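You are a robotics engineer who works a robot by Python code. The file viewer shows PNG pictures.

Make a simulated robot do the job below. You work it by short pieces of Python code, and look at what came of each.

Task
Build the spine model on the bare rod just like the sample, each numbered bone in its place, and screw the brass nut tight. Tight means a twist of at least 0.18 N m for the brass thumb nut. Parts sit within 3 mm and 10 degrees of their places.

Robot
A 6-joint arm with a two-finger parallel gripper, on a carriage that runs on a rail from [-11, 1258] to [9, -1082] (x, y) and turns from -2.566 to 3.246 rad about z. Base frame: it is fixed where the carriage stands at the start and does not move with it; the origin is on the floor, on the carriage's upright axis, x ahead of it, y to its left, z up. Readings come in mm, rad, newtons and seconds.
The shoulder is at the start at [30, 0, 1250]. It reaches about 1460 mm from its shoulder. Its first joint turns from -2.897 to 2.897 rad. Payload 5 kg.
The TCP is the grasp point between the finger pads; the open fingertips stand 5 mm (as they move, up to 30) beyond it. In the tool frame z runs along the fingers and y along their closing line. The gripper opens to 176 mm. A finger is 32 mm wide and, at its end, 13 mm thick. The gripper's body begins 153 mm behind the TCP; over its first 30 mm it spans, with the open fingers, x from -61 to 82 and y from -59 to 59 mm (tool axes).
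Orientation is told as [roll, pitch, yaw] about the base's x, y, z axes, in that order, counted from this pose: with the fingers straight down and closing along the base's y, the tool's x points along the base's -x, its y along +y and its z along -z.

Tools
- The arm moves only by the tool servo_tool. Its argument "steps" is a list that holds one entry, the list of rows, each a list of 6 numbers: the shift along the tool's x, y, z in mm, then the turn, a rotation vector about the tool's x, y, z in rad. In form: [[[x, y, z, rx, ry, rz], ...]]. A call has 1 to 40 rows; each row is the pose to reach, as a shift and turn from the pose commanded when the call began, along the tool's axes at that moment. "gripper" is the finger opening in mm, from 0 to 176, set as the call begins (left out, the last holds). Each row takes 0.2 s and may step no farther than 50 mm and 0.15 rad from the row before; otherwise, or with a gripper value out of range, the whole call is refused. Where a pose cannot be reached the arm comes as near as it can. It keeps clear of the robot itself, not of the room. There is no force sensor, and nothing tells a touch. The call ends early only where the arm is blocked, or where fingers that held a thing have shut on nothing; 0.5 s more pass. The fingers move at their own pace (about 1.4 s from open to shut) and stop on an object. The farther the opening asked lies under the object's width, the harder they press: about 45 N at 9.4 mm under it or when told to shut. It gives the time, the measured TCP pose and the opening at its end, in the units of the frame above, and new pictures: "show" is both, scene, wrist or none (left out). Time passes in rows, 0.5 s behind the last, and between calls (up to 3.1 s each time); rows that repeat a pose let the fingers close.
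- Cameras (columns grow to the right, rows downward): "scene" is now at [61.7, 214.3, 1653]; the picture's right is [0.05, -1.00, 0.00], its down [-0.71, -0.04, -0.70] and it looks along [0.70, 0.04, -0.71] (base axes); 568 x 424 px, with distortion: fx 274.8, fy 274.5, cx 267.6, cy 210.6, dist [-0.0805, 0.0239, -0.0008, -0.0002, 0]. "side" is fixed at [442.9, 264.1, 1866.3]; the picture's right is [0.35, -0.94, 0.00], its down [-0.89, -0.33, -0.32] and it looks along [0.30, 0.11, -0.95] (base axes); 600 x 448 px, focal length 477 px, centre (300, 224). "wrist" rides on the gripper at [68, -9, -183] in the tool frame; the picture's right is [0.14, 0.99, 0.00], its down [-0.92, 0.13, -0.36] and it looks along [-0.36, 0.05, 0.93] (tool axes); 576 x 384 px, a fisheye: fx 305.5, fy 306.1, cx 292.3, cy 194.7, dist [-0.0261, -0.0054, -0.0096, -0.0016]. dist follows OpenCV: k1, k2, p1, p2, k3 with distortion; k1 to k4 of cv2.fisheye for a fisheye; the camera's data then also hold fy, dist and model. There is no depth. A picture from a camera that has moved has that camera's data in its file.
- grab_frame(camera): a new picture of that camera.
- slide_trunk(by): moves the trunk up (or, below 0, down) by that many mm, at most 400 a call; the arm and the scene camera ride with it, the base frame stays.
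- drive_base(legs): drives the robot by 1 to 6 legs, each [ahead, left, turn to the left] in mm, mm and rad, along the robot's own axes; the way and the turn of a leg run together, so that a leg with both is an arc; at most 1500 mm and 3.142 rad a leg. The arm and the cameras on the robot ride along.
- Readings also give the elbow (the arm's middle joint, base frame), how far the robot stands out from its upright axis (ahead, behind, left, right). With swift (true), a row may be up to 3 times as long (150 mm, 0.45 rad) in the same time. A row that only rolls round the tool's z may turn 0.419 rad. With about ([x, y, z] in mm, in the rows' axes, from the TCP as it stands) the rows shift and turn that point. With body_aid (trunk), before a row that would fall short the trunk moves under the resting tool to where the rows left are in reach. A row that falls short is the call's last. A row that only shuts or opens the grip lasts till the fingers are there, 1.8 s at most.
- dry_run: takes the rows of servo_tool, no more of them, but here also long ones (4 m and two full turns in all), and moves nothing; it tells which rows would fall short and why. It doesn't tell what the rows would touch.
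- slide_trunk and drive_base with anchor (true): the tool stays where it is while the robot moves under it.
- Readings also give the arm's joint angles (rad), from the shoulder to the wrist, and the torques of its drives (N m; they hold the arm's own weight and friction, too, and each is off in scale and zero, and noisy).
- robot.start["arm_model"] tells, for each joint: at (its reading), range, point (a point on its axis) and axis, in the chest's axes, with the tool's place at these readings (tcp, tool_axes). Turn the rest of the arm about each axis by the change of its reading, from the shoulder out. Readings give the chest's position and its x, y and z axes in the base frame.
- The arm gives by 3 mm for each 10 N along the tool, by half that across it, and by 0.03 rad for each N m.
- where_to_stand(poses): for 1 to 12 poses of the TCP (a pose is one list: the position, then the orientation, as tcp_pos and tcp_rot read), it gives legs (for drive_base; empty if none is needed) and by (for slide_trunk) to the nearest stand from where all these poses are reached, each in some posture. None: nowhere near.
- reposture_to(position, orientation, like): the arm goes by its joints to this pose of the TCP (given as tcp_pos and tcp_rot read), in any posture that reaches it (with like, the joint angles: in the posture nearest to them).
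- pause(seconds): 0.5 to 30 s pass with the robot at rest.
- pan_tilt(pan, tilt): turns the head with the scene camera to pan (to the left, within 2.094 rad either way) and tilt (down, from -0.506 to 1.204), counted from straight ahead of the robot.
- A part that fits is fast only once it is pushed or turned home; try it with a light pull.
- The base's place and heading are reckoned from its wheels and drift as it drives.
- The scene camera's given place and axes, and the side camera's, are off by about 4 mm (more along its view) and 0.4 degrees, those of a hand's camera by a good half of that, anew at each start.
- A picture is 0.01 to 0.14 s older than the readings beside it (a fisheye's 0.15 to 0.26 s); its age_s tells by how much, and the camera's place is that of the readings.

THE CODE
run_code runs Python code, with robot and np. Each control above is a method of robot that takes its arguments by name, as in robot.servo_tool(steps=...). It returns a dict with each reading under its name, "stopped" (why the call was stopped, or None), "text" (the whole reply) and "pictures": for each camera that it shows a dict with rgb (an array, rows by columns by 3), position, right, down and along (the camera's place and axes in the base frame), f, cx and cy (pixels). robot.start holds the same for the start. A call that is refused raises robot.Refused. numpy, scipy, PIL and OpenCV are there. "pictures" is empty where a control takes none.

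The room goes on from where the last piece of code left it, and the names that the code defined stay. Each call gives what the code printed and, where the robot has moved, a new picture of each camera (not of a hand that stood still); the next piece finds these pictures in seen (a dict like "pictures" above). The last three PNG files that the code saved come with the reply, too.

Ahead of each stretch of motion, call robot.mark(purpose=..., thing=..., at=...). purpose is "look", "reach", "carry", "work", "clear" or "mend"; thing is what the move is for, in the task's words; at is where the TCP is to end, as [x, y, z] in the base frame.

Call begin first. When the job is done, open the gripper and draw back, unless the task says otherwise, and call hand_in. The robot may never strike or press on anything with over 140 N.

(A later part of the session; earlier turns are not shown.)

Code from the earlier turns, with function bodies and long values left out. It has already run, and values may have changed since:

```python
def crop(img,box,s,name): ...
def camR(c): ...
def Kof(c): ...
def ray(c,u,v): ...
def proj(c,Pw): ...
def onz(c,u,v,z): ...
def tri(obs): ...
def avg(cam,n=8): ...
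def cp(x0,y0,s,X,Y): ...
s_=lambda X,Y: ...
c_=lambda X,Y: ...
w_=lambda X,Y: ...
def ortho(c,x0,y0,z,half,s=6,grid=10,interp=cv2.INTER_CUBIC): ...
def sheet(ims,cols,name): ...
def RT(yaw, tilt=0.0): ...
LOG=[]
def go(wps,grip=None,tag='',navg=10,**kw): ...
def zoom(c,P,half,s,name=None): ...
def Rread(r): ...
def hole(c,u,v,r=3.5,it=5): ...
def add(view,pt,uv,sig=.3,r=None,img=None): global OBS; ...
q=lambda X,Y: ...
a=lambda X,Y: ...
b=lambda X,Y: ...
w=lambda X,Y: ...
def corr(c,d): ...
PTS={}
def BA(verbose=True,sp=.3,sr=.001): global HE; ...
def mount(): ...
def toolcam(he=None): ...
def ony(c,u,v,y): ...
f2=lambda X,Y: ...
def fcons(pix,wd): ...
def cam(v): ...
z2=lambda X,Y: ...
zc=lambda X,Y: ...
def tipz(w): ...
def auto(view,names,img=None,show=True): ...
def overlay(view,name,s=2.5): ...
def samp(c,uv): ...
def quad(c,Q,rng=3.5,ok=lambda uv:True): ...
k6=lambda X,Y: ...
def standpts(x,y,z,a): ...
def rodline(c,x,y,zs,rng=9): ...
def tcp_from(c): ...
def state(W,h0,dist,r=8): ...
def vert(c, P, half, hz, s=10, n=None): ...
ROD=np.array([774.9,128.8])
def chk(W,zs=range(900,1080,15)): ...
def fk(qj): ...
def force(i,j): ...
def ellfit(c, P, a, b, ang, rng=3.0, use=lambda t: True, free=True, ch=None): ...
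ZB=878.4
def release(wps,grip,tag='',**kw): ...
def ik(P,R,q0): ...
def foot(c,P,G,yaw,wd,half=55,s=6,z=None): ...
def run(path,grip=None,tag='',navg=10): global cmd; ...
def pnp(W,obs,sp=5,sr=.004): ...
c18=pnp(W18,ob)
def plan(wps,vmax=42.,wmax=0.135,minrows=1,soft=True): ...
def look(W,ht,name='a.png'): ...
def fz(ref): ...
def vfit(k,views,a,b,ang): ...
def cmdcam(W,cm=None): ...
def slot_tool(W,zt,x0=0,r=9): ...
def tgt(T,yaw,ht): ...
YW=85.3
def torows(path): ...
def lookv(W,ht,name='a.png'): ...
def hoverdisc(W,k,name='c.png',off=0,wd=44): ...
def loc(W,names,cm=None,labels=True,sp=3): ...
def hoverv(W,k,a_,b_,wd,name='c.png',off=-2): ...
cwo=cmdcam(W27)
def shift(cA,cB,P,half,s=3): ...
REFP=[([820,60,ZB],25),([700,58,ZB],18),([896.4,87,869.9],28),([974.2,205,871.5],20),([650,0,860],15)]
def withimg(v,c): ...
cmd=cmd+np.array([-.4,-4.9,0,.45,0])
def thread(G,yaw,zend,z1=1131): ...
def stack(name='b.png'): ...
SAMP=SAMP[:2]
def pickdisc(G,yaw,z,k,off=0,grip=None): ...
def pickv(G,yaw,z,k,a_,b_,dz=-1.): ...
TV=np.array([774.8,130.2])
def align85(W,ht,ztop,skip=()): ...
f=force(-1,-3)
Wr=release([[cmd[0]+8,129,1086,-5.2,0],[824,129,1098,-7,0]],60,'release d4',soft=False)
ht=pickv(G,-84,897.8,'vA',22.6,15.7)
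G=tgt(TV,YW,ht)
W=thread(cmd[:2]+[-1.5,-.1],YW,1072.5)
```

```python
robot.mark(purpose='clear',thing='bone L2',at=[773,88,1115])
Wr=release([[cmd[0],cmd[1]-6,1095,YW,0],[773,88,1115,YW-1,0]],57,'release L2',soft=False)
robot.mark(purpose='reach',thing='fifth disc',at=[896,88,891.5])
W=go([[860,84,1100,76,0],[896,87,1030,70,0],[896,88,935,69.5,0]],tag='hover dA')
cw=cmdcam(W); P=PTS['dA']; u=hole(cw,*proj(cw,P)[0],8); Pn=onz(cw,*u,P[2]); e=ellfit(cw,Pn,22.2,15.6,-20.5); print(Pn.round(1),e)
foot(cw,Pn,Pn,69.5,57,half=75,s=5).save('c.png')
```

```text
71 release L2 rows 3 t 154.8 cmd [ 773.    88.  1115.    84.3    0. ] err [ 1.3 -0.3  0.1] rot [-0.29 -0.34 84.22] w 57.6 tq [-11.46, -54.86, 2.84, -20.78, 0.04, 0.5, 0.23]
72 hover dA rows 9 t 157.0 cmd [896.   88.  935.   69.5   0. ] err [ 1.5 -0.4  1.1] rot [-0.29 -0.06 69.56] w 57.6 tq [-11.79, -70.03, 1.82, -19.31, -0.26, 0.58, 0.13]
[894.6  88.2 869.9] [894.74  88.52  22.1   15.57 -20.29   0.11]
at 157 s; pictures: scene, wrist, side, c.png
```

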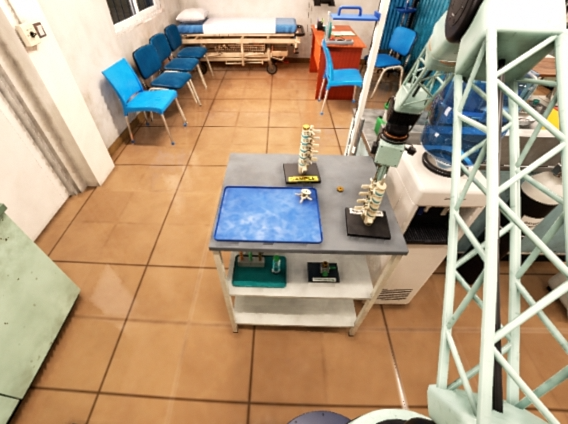

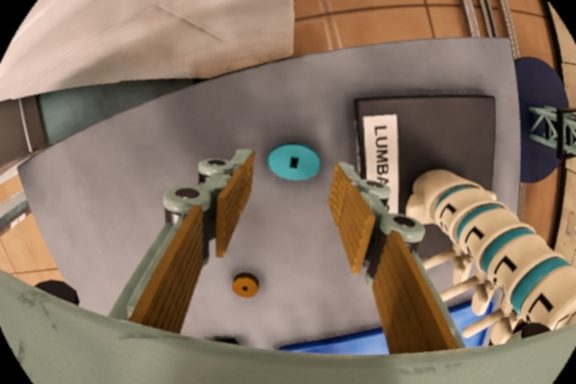

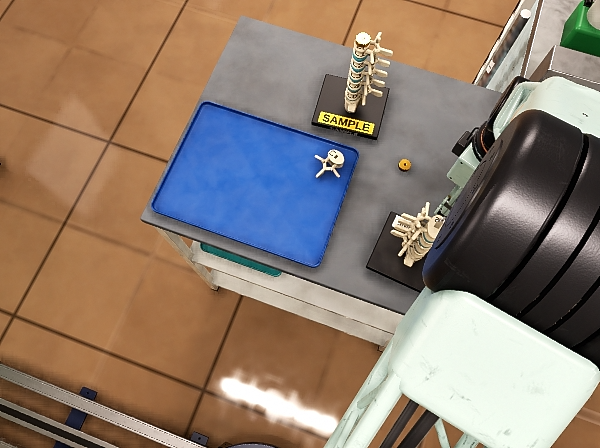

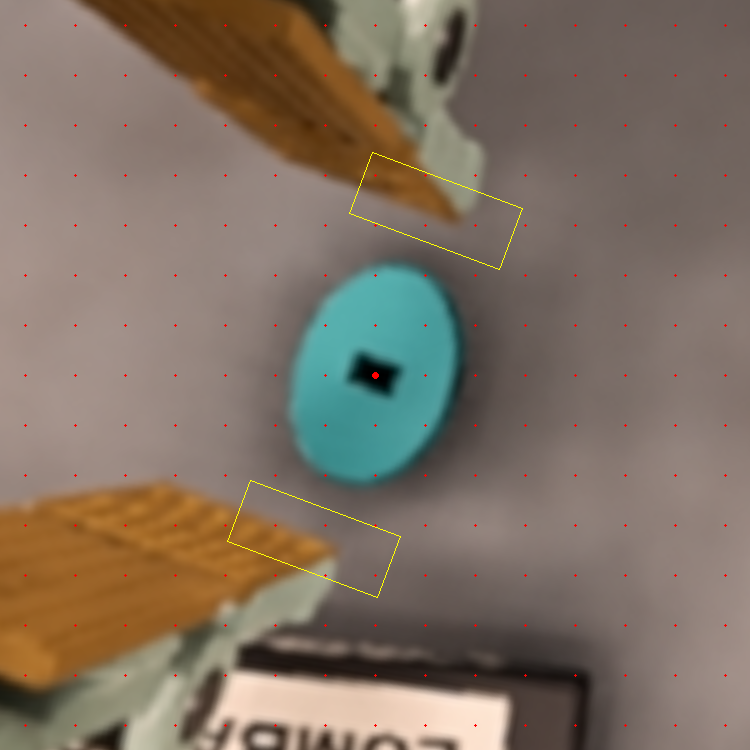

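```python
crop(W['rgb'],(396,150,576,350),4,'b.png')
robot.mark(purpose='reach',thing='fifth disc',at=[894.7,88.3,891.5])
Wa=go([[894.7,88.3,891.5,69.7,0]],tag='at dA',vmax=20); f=force(-1,-2); print(f); assert f[2]<10
zt=891.5+.5-869.9; h,tc=slot_tool(Wa,zt,0); print(h.round(2)); assert abs(h[1])<2.5
Wb=run([cmd],grip=37,tag='grip dA'); assert 42<LOG[-1]['r']['width']<47
ht,tc=slot_tool(Wb,zt,h[0]); e=ellfit(tc,ht,22.2,15.6,-90,use=lambda t:20<t<160 or 200<t<340); print(ht.round(2),e)
assert abs(e[4]+90)<4
ht=np.array([(ht[0]+e[0])/2,0,zt]); G=tgt([774.3,129.8],YW,ht)
robot.mark(purpose='carry',thing='fifth disc',at=[float(G[0]),float(G[1]),1097])
W=go([[895,88.3,1000,69.7,0],[870,95,1135,74,0],[G[0]+14,G[1]-4,1159,84,0],[*G,1143,YW,0]],tag='d5 over tip')
tc=toolcam(); tc['rgb']=W['rgb']; print(ellfit(tc,ht,22.2,15.6,-90,use=lambda t:20<t<160 or 200<t<340))
cw,cs,cc=look(W,ht)
for i,(P,hf) in enumerate(REFP):
    if i!=2: print(P,shift(cwo,cw,P,hf))
```

```text
73 at dA rows 5 t 158.3 cmd [894.7  88.3 891.5  69.7   0. ] err [ 1.2 -0.2 -0.3] rot [-0.17 -0.06 69.56] w 57.6 tq [-12.06, -71.33, 1.04, -19.04, -0.08, 0.45, 0.46]
[-0.4 -0.7 -0.5]
[-0.85 -1.11 22.1 ]
74 grip dA rows 1 t 159.0 cmd [894.7  88.3 891.5  69.7   0. ] err [ 1.2 -0.2 -0.2] rot [-0.17 -0.06 69.56] w 46.0 tq [-11.62, -69.72, 2.22, -18.86, -0.21, 0.51, 0.27]
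[-0.91 -0.04 22.1 ] [ -1.24   0.27  22.12  15.66 -89.16   0.11]
75 d5 over tip rows 12 t 162.0 cmd [ 774.2  128.7 1143.    85.3    0. ] err [ 0.7 -0.5  2.3] rot [-0.11  0.   85.03] w 46.0 tq [-12.52, -55.25, 2.17, -21.92, -0.16, 0.59, 0.31]
[ -0.05  -0.01  22.66  16.44 -89.63   0.18]
slot by cmd [ 774.3  129.8 1120.9]
[820, 60, 878.4] [-2.46 -0.08  0.99]
[700, 58, 878.4] [-2.09 -0.25  0.99]
[974.2, 205, 871.5] [-3.15 -1.13  0.99]
[650, 0, 860] [-1.49 -0.05  0.99]
at 162 s; pictures: scene, wrist, side, b.png, a.png
```

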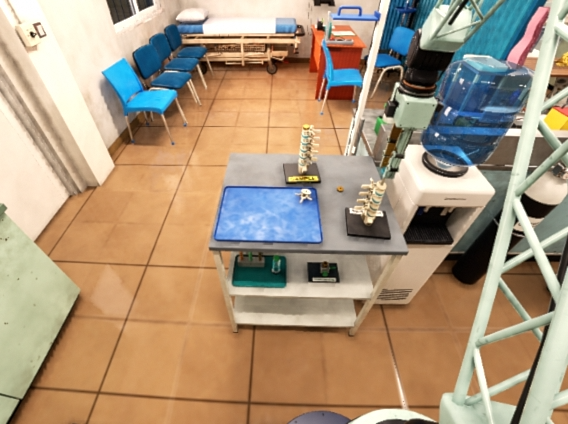

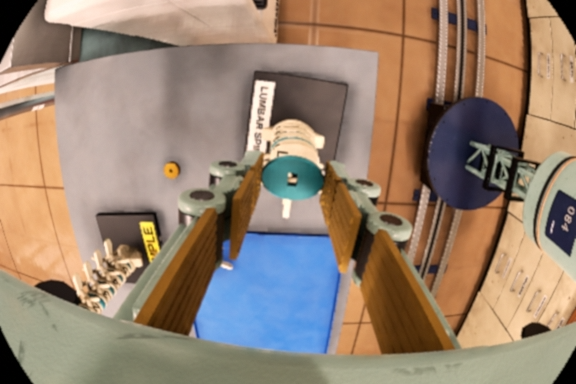

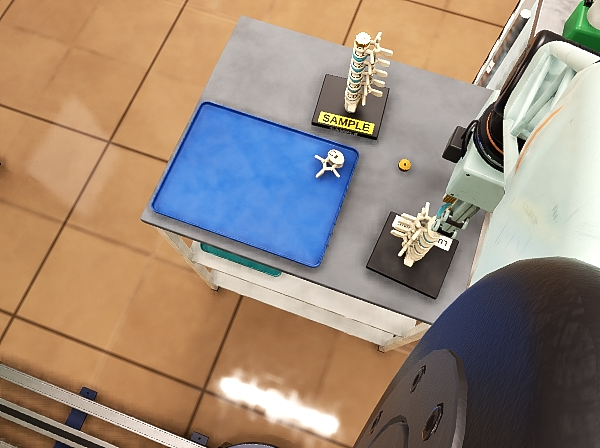

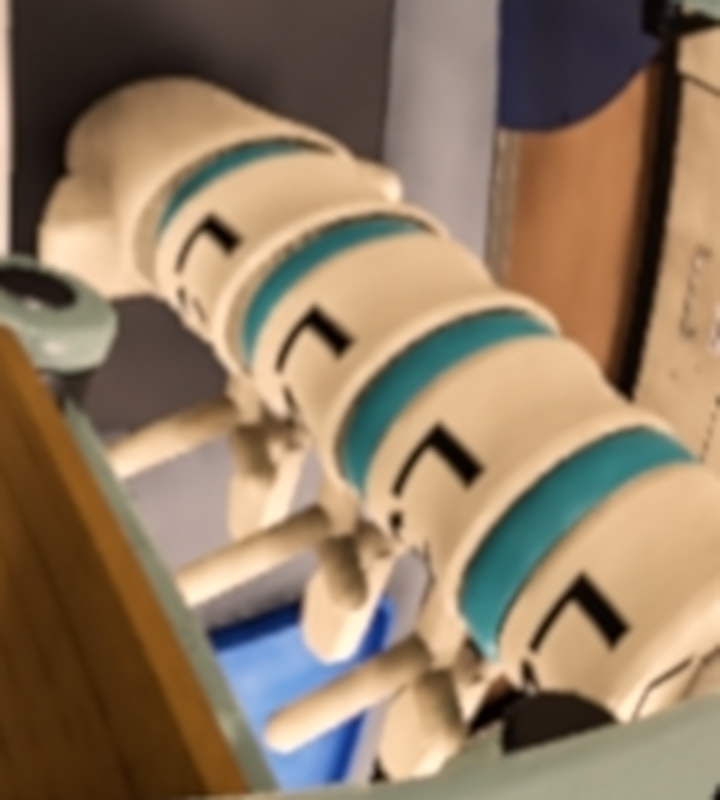

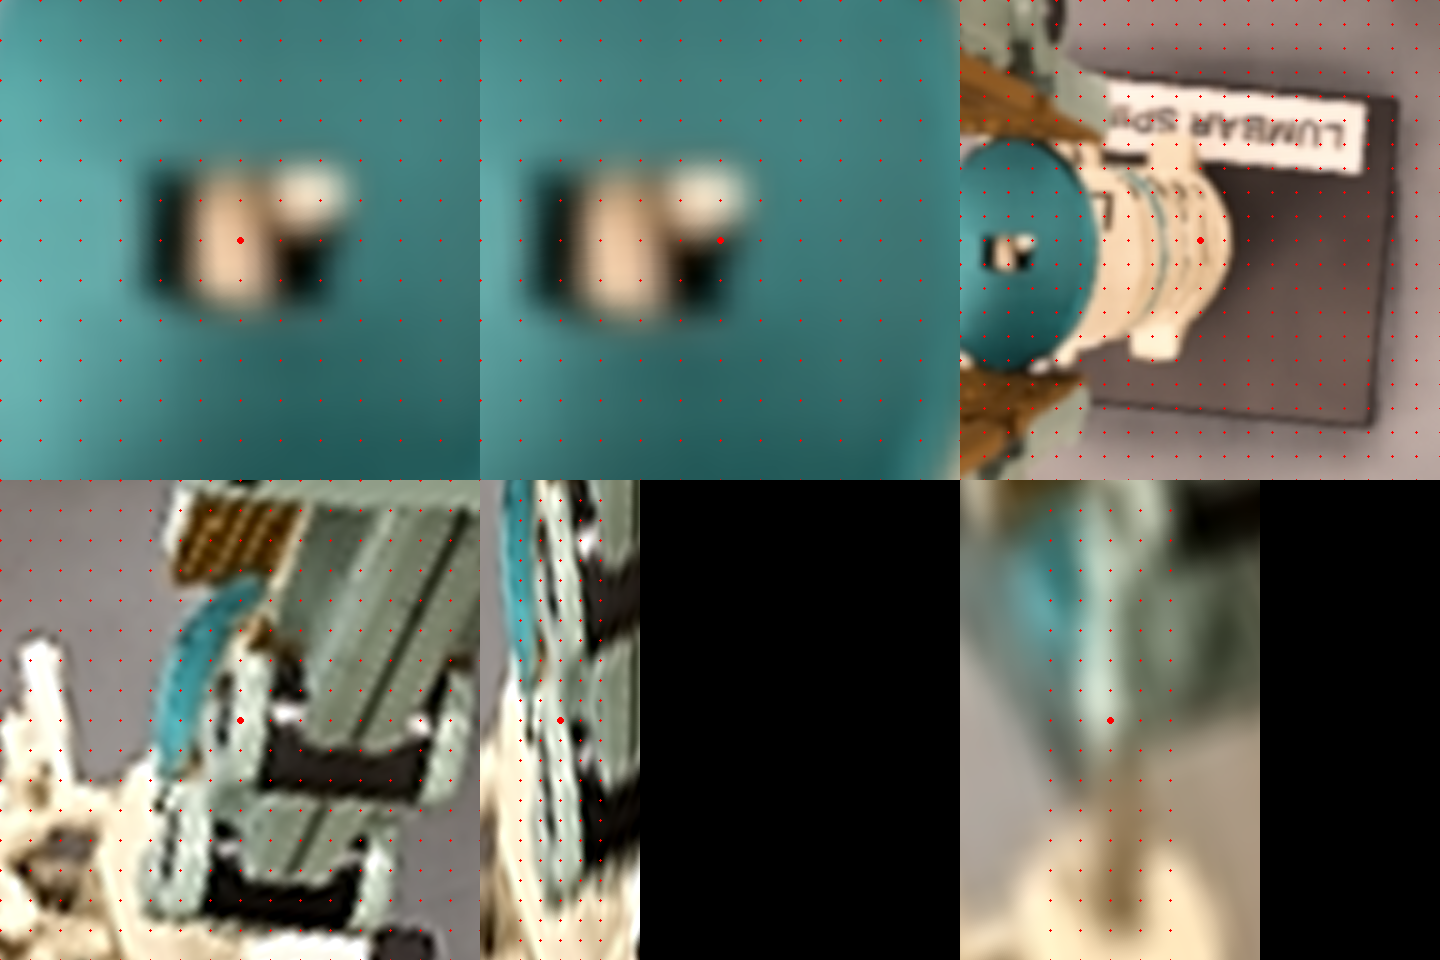

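```python
W=thread(cmd[:2]+[-1.7,0],YW,1096.5,z1=1133)
crop(W['rgb'],(200,90,390,260),4,'a.png')
```

```text
76 enter rows 5 t 163.2 cmd [ 772.5  128.7 1133.    85.3    0. ] err [1.2 0.1 0.2] rot [ 0.    0.   85.03] w 46.0 tq [-11.73, -55.59, 1.71, -21.18, -0.28, 0.52, 0.23]
[-0.   0.6  0.8]
77 down rows 6 t 164.4 cmd [ 772.5  128.7 1096.5   85.3    0. ] err [3.4 1.3 1.3] rot [-0.23 -0.11 85.03] w 46.0 tq [-7.34, -54.8, 1.62, -17.79, -1.1, 0.83, 0.35]
[1.9 4.6 4.4]
at 164 s; pictures: scene, wrist, side, a.png
```

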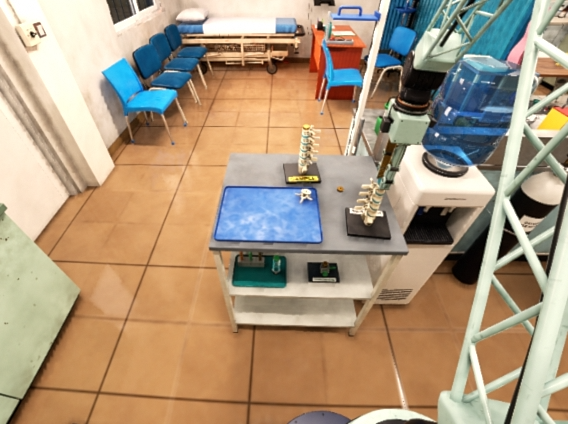

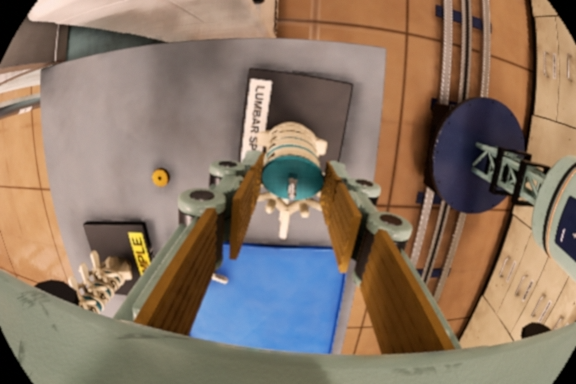

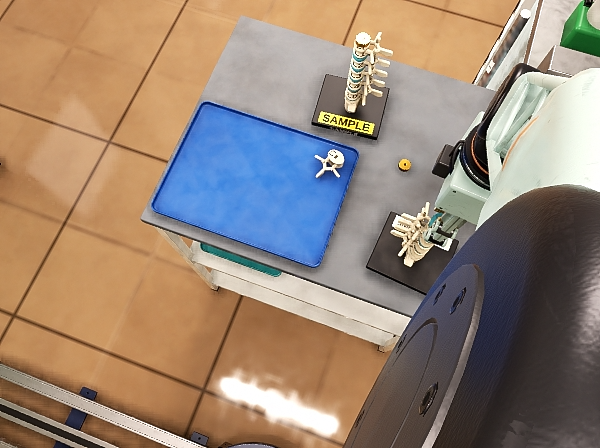

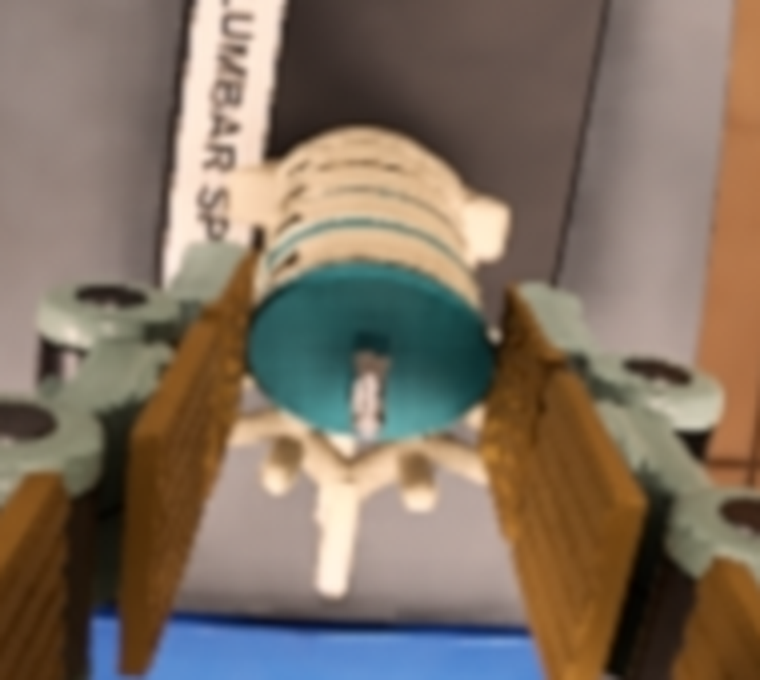

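```python
robot.mark(purpose='clear',thing='fifth disc',at=[777,160,1150])
Wr=release([[cmd[0]+.7,cmd[1]+1,1132,YW,0],[777,160,1150,YW-2,0]],56,'release d5',soft=False)
robot.mark(purpose='reach',thing='bone L1',at=[929,358,897.3])
W=go([[835,255,1130,40,0],[905,340,1030,-20,0],[928,358,940,-25,0]],tag='hover L1')
cw=cmdcam(W); P=PTS['vR']; u=hole(cw,*proj(cw,P)[0],7); Pn=onz(cw,*u,P[2]); e=ellfit(cw,Pn,21.1,15.3,245,use=lambda t:not(215<t<325)); print(Pn.round(1),e)
G=Pn[:2]-2*RT(cmd[3])[:2,0]
foot(cw,Pn,G,-25,56,half=70,s=5).save('c.png')
```

```text
78 release d5 rows 3 t 165.8 cmd [ 777.   160.  1150.    83.3    0. ] err [1.9 0.5 2.2] rot [-0.06  0.17 82.79] w 56.7 tq [-11.11, -55.31, 2.49, -21.32, -0.32, 0.51, 0.34]
79 hover L1 rows 19 t 170.2 cmd [928. 358. 940. -25.   0.] err [ 2.5 -1.   0.6] rot [ -0.23  -0.29 -24.92] w 56.7 tq [-12.3, -70.42, 2.11, -19.27, -0.19, 0.58, 0.17]
[927.3 359.6 888.3] [927.21 359.76  21.16  15.5  245.41   0.09]
at 170 s; pictures: scene, wrist, side, c.png
```

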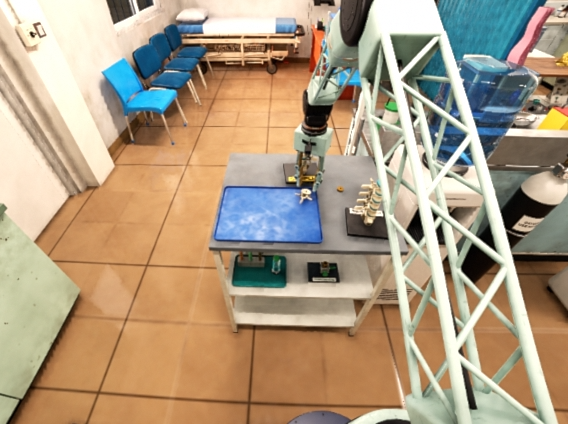

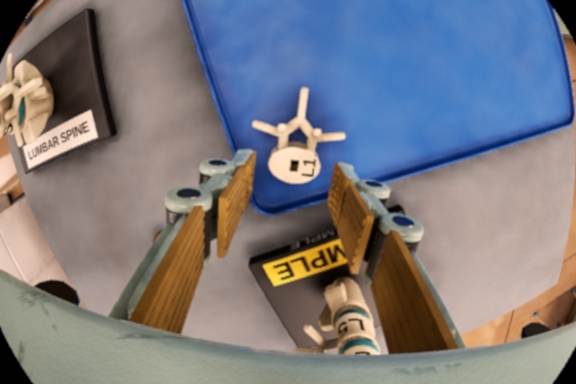

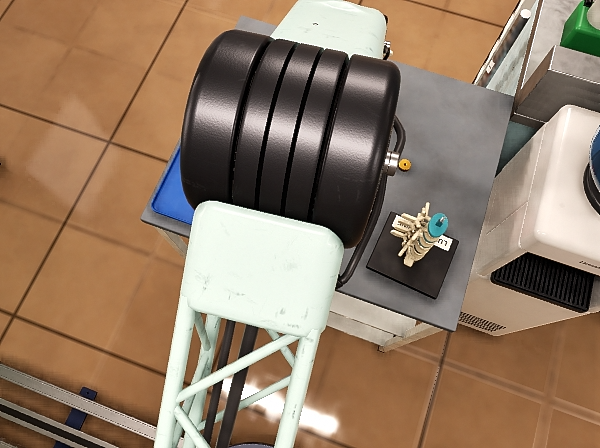

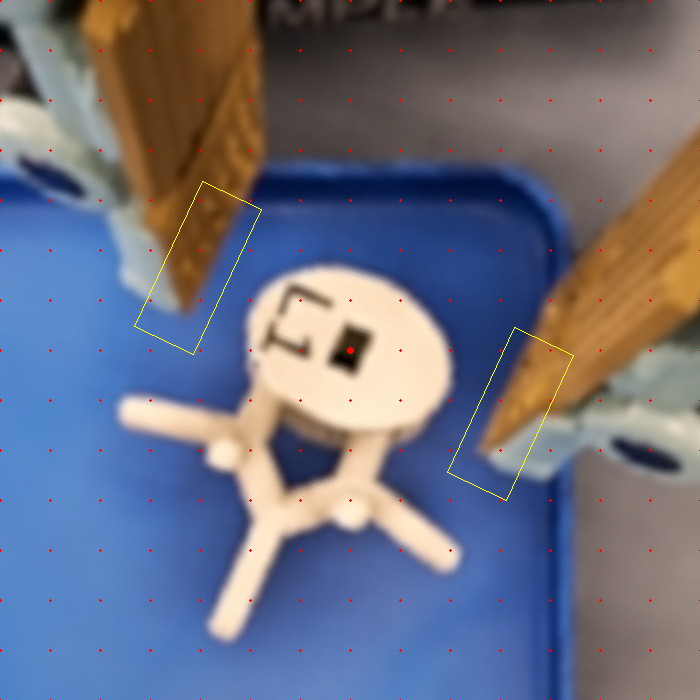

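```python
G=Pn[:2]-0*RT(cmd[3])[:2,0]
c30=cmdcam(LOG[30]['W'],LOG[30]['cmd']); P30=onz(c30,*hole(c30,*proj(c30,PTS['vR'])[0],6),888.3)
sheet([foot(cw,Pn,G,-24.7,49,half=60,s=5,z=865.5),foot(cw,Pn,G,-24.7,49,half=60,s=5,z=876),foot(c30,P30,P30,-24.7,49,half=60,s=5,z=876),foot(cam('S'),PTS['vR'],PTS['vR'],-24.7,49,half=60,s=5,z=876)],2,'c.png')
```

```text
at 170 s; pictures: c.png
```

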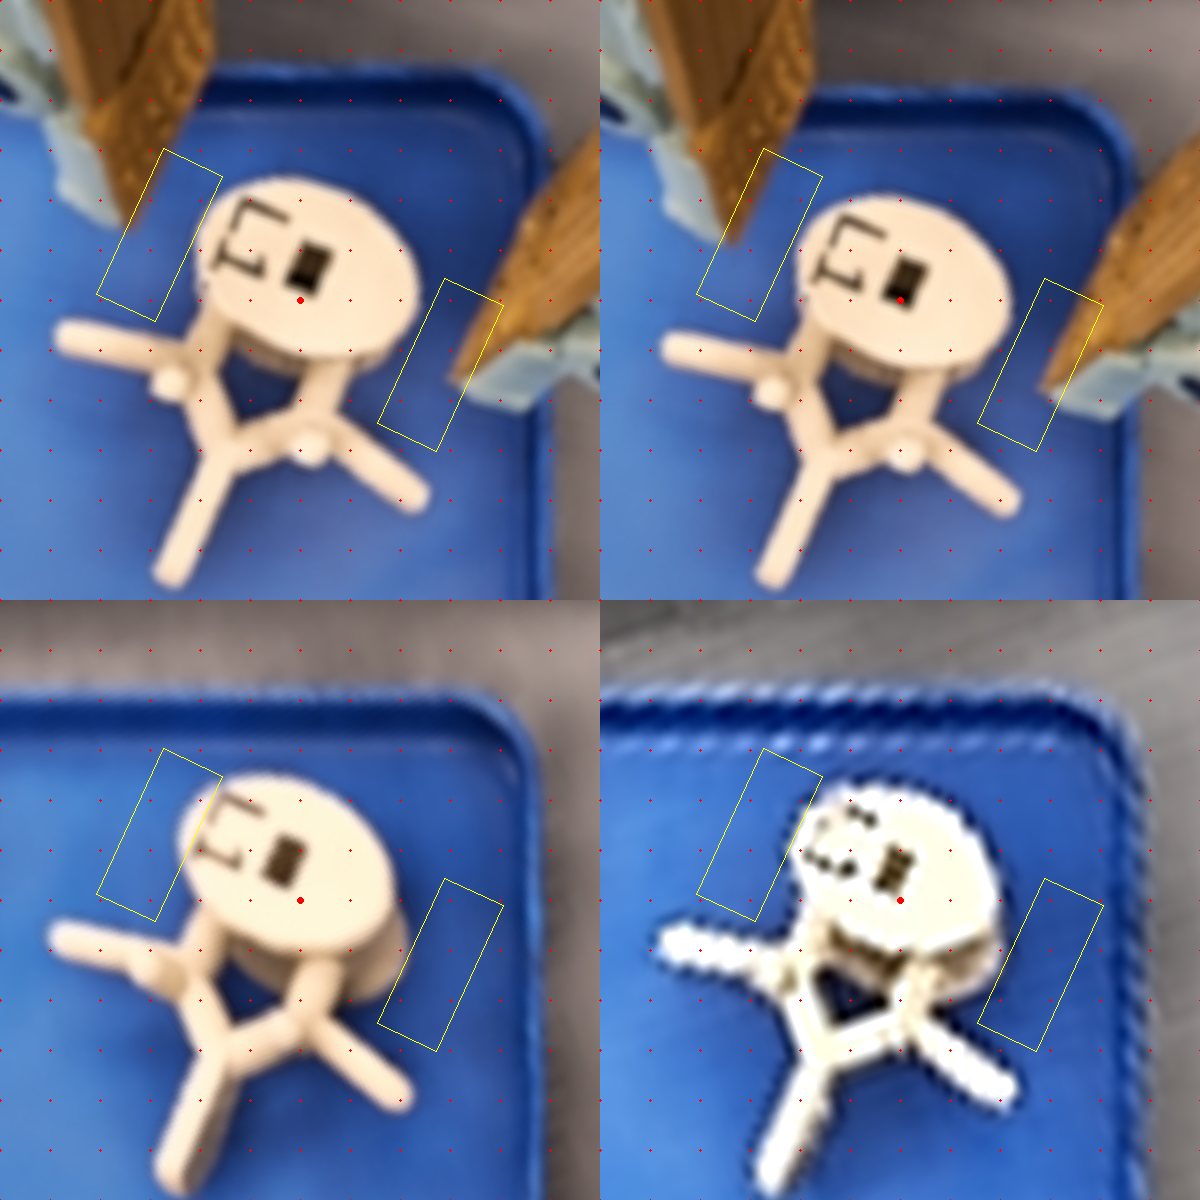

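```python
G=np.array([927.3,359.8])
robot.mark(purpose='reach',thing='bone L1',at=[927.3,359.8,897.5])
Wa=go([[*G,897.5,-24.7,0]],grip=49,tag='at L1',vmax=18); f=force(-1,-2); print(f); assert f[2]<8
zt=897.5-.3-888.3; h,tc=slot_tool(Wa,zt,0,r=8); print(h.round(2)); assert abs(h[1])<2.5
Wb=run([cmd],grip=34,tag='grip L1'); assert 40<LOG[-1]['r']['width']<44
ht,tc=slot_tool(Wb,zt,h[0],r=8); e=ellfit(tc,ht,21.1,15.4,90,use=lambda t:30<t<150 or 195<t<215 or 325<t<345); print(ht.round(2),e)
ht[1]=0
YW1=-94.7; G=tgt([773.8,130.4],YW1,ht)
robot.mark(purpose='carry',thing='bone L1',at=[float(G[0]),float(G[1]),1106])
W=go([[926,359,950,-25,0],[855,255,1130,-60,0],[G[0]+9,G[1]+13,1163,-90,0],[*G,1146,YW1,0]],tag='L1 over tip')
cw,cs,cc=lookv(W,ht)
for P,hf in [([832,187,ZB],22),([714,212,ZB],18),([974.2,205,871.5],20)]: 
    print(P,shift(cam('W11'),cw,P,hf),shift(c18,cw,P,hf))
look(W,ht,'b.png');
```

```text
80 at L1 rows 5 t 171.7 cmd [927.3 359.8 897.5 -24.7   0. ] err [ 2.  -0.1 -0.2] rot [ -0.23  -0.29 -24.92] w 49.1 tq [-9.97, -71.55, 2.37, -18.84, -0.1, 0.5, 0.35]
[-0.2  0.4 -0.3]
[-1.39 -0.5   8.9 ]
81 grip L1 rows 1 t 172.9 cmd [927.3 359.8 897.5 -24.7   0. ] err [ 2.1 -0.1 -0.2] rot [ -0.23  -0.29 -24.92] w 42.0 tq [-11.72, -71.98, 1.56, -19.74, -0.04, 0.6, 0.41]
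[-1.14 -0.05  8.9 ] [-2.81 -1.83 19.34 13.32 99.97  0.1 ]
82 L1 over tip rows 15 t 176.3 cmd [ 773.9  131.5 1146.   -94.7    0. ] err [ 1.2 -1.3  0.4] rot [  0.29  -0.23 -94.71] w 42.0 tq [-11.65, -54.3, 1.96, -21.59, -0.12, 0.58, 0.28]
slot by cmd [ 773.8  130.4 1137.1]
[832, 187, 878.4] [-1.3   1.96  0.97] [-1.24  1.11  0.78]
[714, 212, 878.4] [-13.11  53.86   0.06] [-1.04  2.56  0.99]
[974.2, 205, 871.5] [0.22 0.88 0.85] [14.46 17.43  0.22]
slot by cmd [ 773.8  130.4 1137.1]
at 176 s; pictures: scene, wrist, side, a.png, b.png
```

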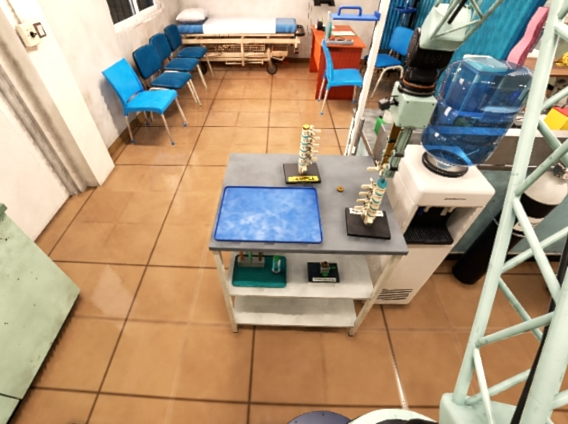

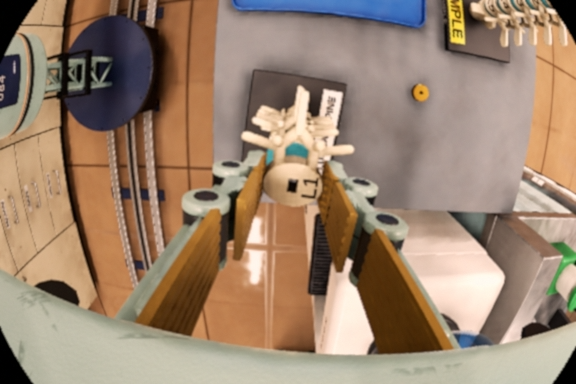

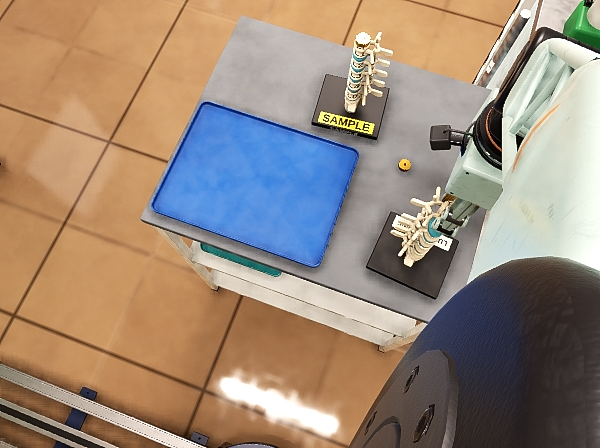

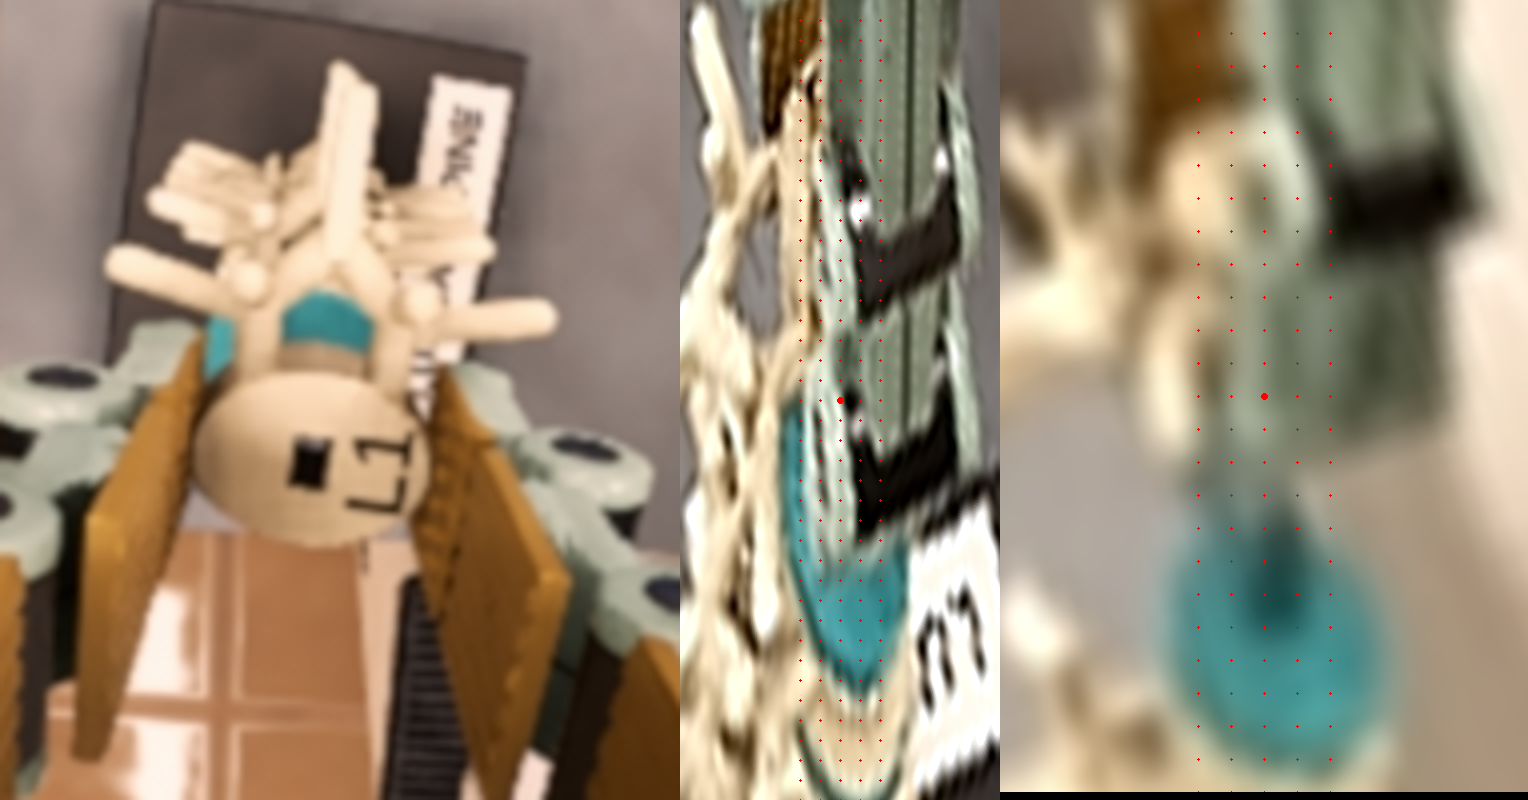

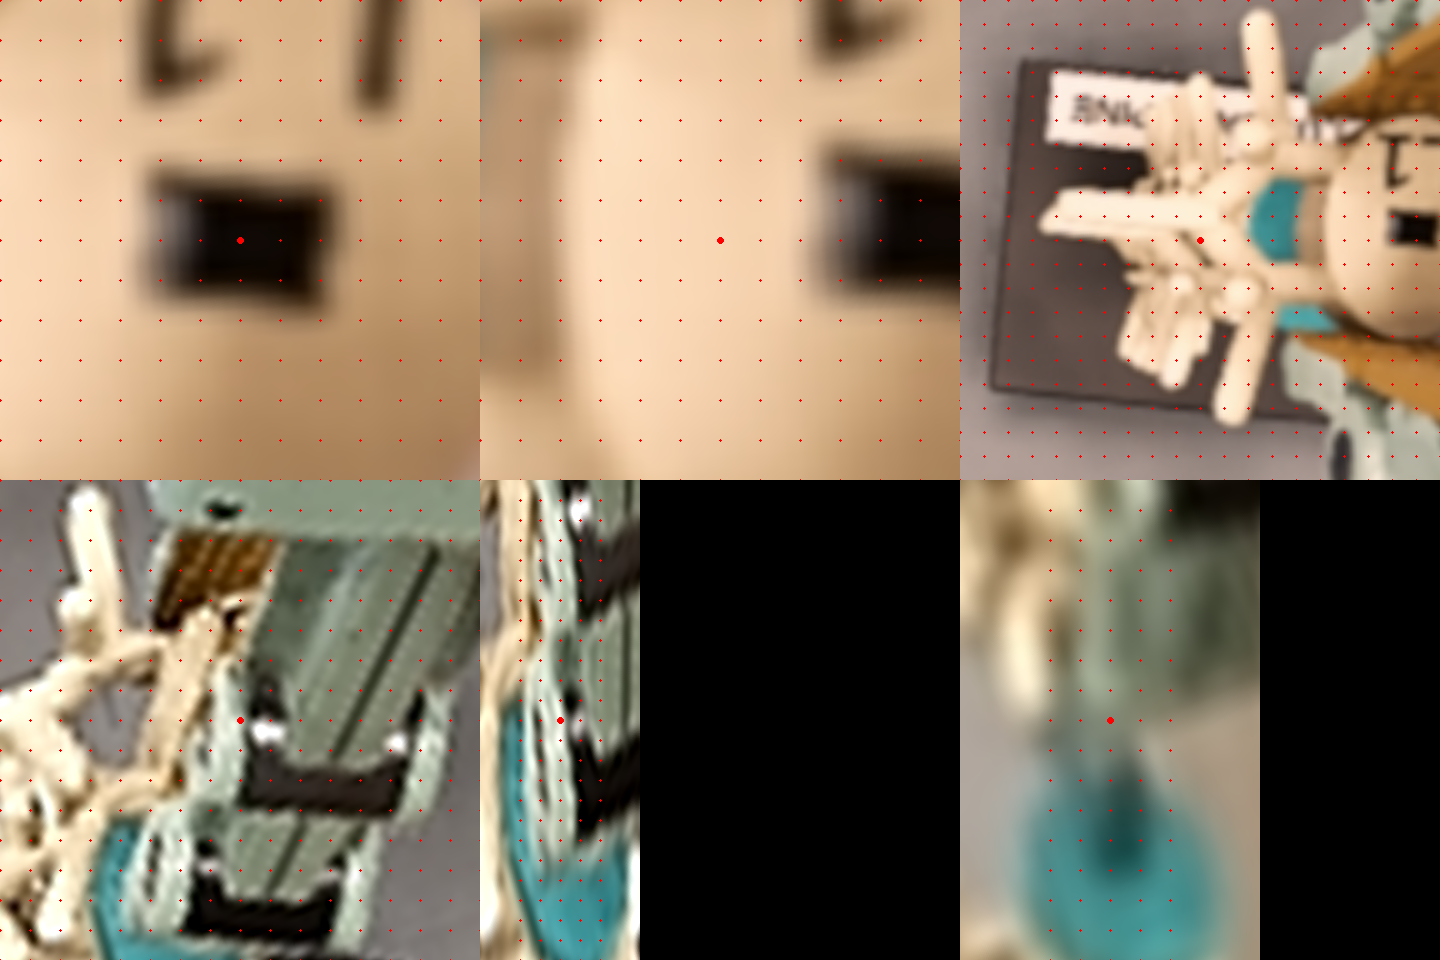

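```python
W=thread(cmd[:2]+[0,.3],YW1,1105.8)
crop(W['rgb'],(200,60,390,260),4,'a.png')
def nutview(c,name=None):
    P=onz(c,*hole(c,*proj(c,PTS['nut'])[0],3.5),PTS['nut'][2]); return P,ortho(c,*P,22,s=10,grid=5)
ims=[]
for c in (cam('W12'),cmdcam(LOG[31]['W'],LOG[31]['cmd']),cmdcam(LOG[73]['W'],LOG[73]['cmd']),cam('W3'),cmdcam(LOG[21]['W'],LOG[21]['cmd'])):
    P,im=nutview(c); print(P.round(1),(P-c['position']).round()); ims.append(im)
ims.append(vert(cam('W5'),[*SAMP,1100],22,22,10))
sheet(ims,3,'b.png')
```

```text
83 enter rows 4 t 177.4 cmd [ 773.9  131.8 1131.   -94.7    0. ] err [ 1.9 -0.9  0.5] rot [  0.23  -0.23 -94.71] w 42.0 tq [-11.61, -56.29, 2.19, -21.27, -0.03, 0.52, 0.33]
[-0.1 -0.3 -1. ]
84 down rows 5 t 178.6 cmd [ 773.9  131.8 1105.8  -94.7    0. ] err [ 1.1 -1.1  1.4] rot [  0.29  -0.23 -94.77] w 42.0 tq [-16.6, -55.98, 2.53, -17.58, 1.45, 1.04, 0.38]
[ 0.7 -7.1  2. ]
[974.3 205.2 871.5] [ 194.  -81. -190.]
[971.6 205.4 871.5] [ 186.  -98. -206.]
[973.6 207.1 871.5] [  93.  184. -205.]
[972.7 203.  871.5] [ 302. -171. -176.]
[973.6 206.2 871.5] [ 258.   80. -277.]
at 179 s; pictures: scene, wrist, side, a.png, b.png
```

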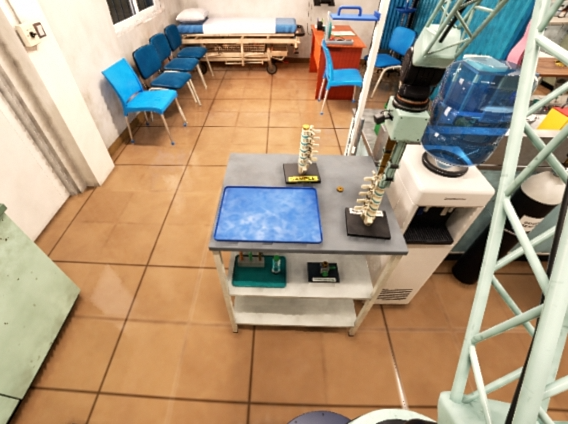

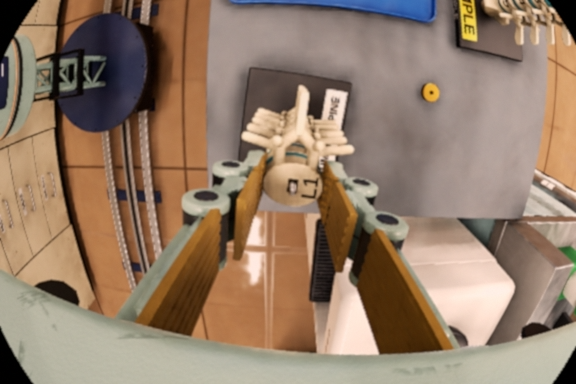

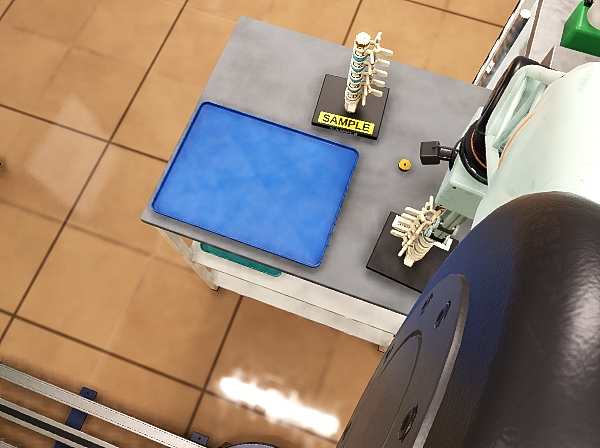

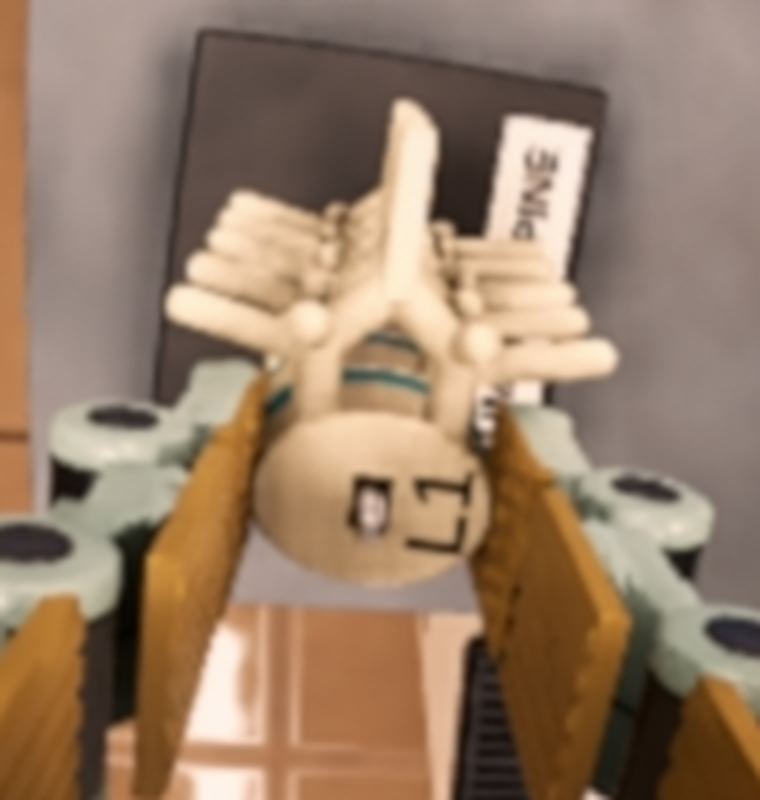

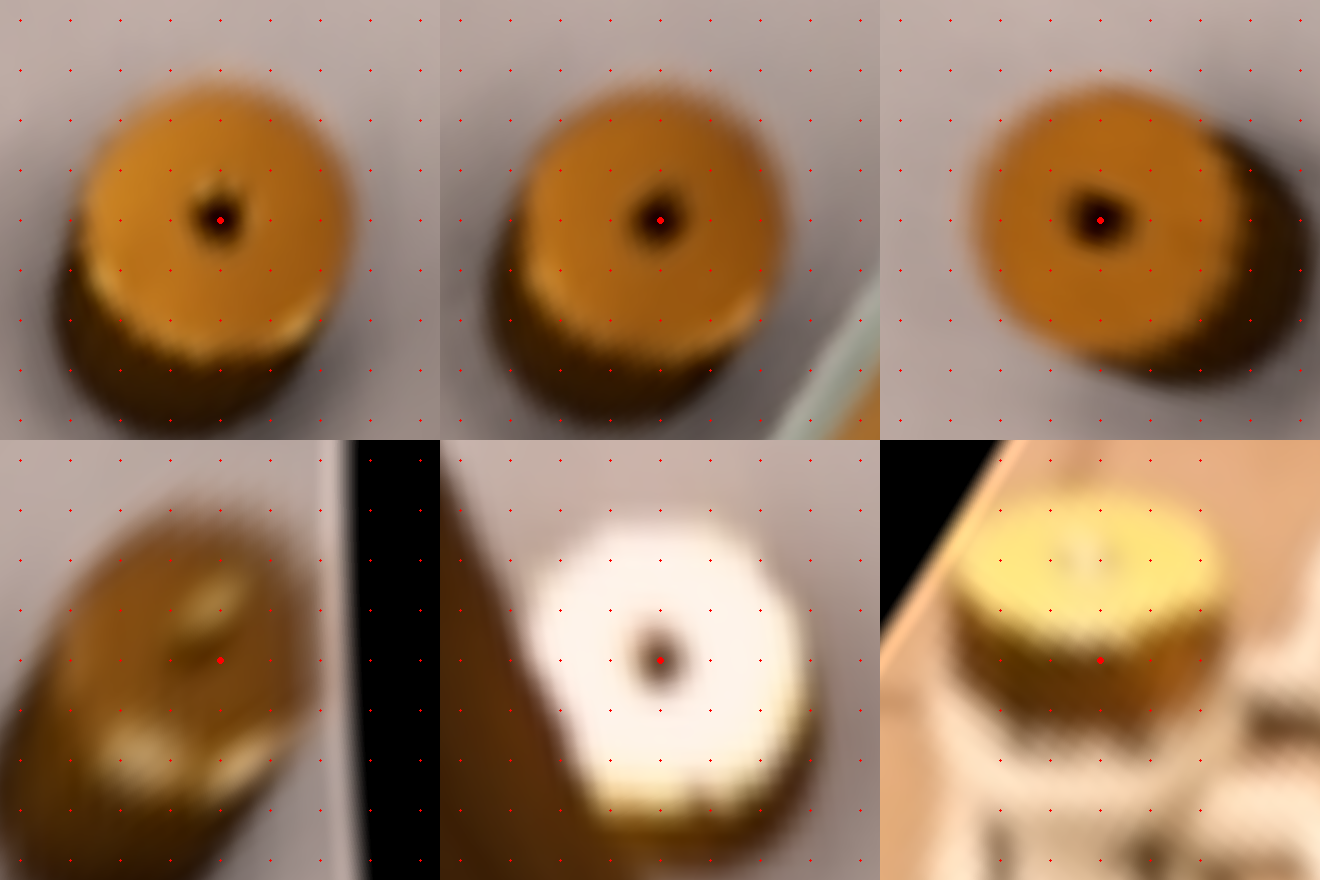

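```python
robot.mark(purpose='clear',thing='bone L1',at=[790,133,1155])
Wr=release([[cmd[0],cmd[1]-1,1143,YW1,0],[790,133,1157,YW1+3,0]],53,'release L1',soft=False)
robot.mark(purpose='reach',thing='brass nut',at=[972.3,206,891.7])
W=go([[890,172,1135,-45,0],[965,204,1040,2,0],[972.3,206,935,10,0]],grip=38,tag='hover nut')
cw=cmdcam(W); P=PTS['nut']; u=hole(cw,*proj(cw,P)[0],5); Pn=onz(cw,*u,P[2]); print(Pn.round(2),ellfit(cw,Pn,13.4,13.4,0,free=False))
foot(cw,Pn,Pn,10,38,half=40,s=8).save('c.png'); stack()
```

```text
85 release L1 rows 3 t 180.3 cmd [ 790.   133.  1157.   -91.7    0. ] err [ 0.2  1.9 -1.2] rot [ -0.17  -0.11 -92.02] w 52.5 tq [-11.33, -55.72, 2.08, -20.94, -0.12, 0.63, 0.21]
86 hover nut rows 18 t 184.4 cmd [972.3 206.  935.   10.    0. ] err [ 1.2 -1.3  1. ] rot [-0.23 -0.29  9.68] w 37.7 tq [-11.64, -73.45, 1.39, -21.92, -0.32, 0.41, 0.11]
[973.86 207.91 871.49] [  973.84   207.71    13.25    13.41 57092.64     0.17]
at 184 s; pictures: scene, wrist, side, c.png, b.png
```

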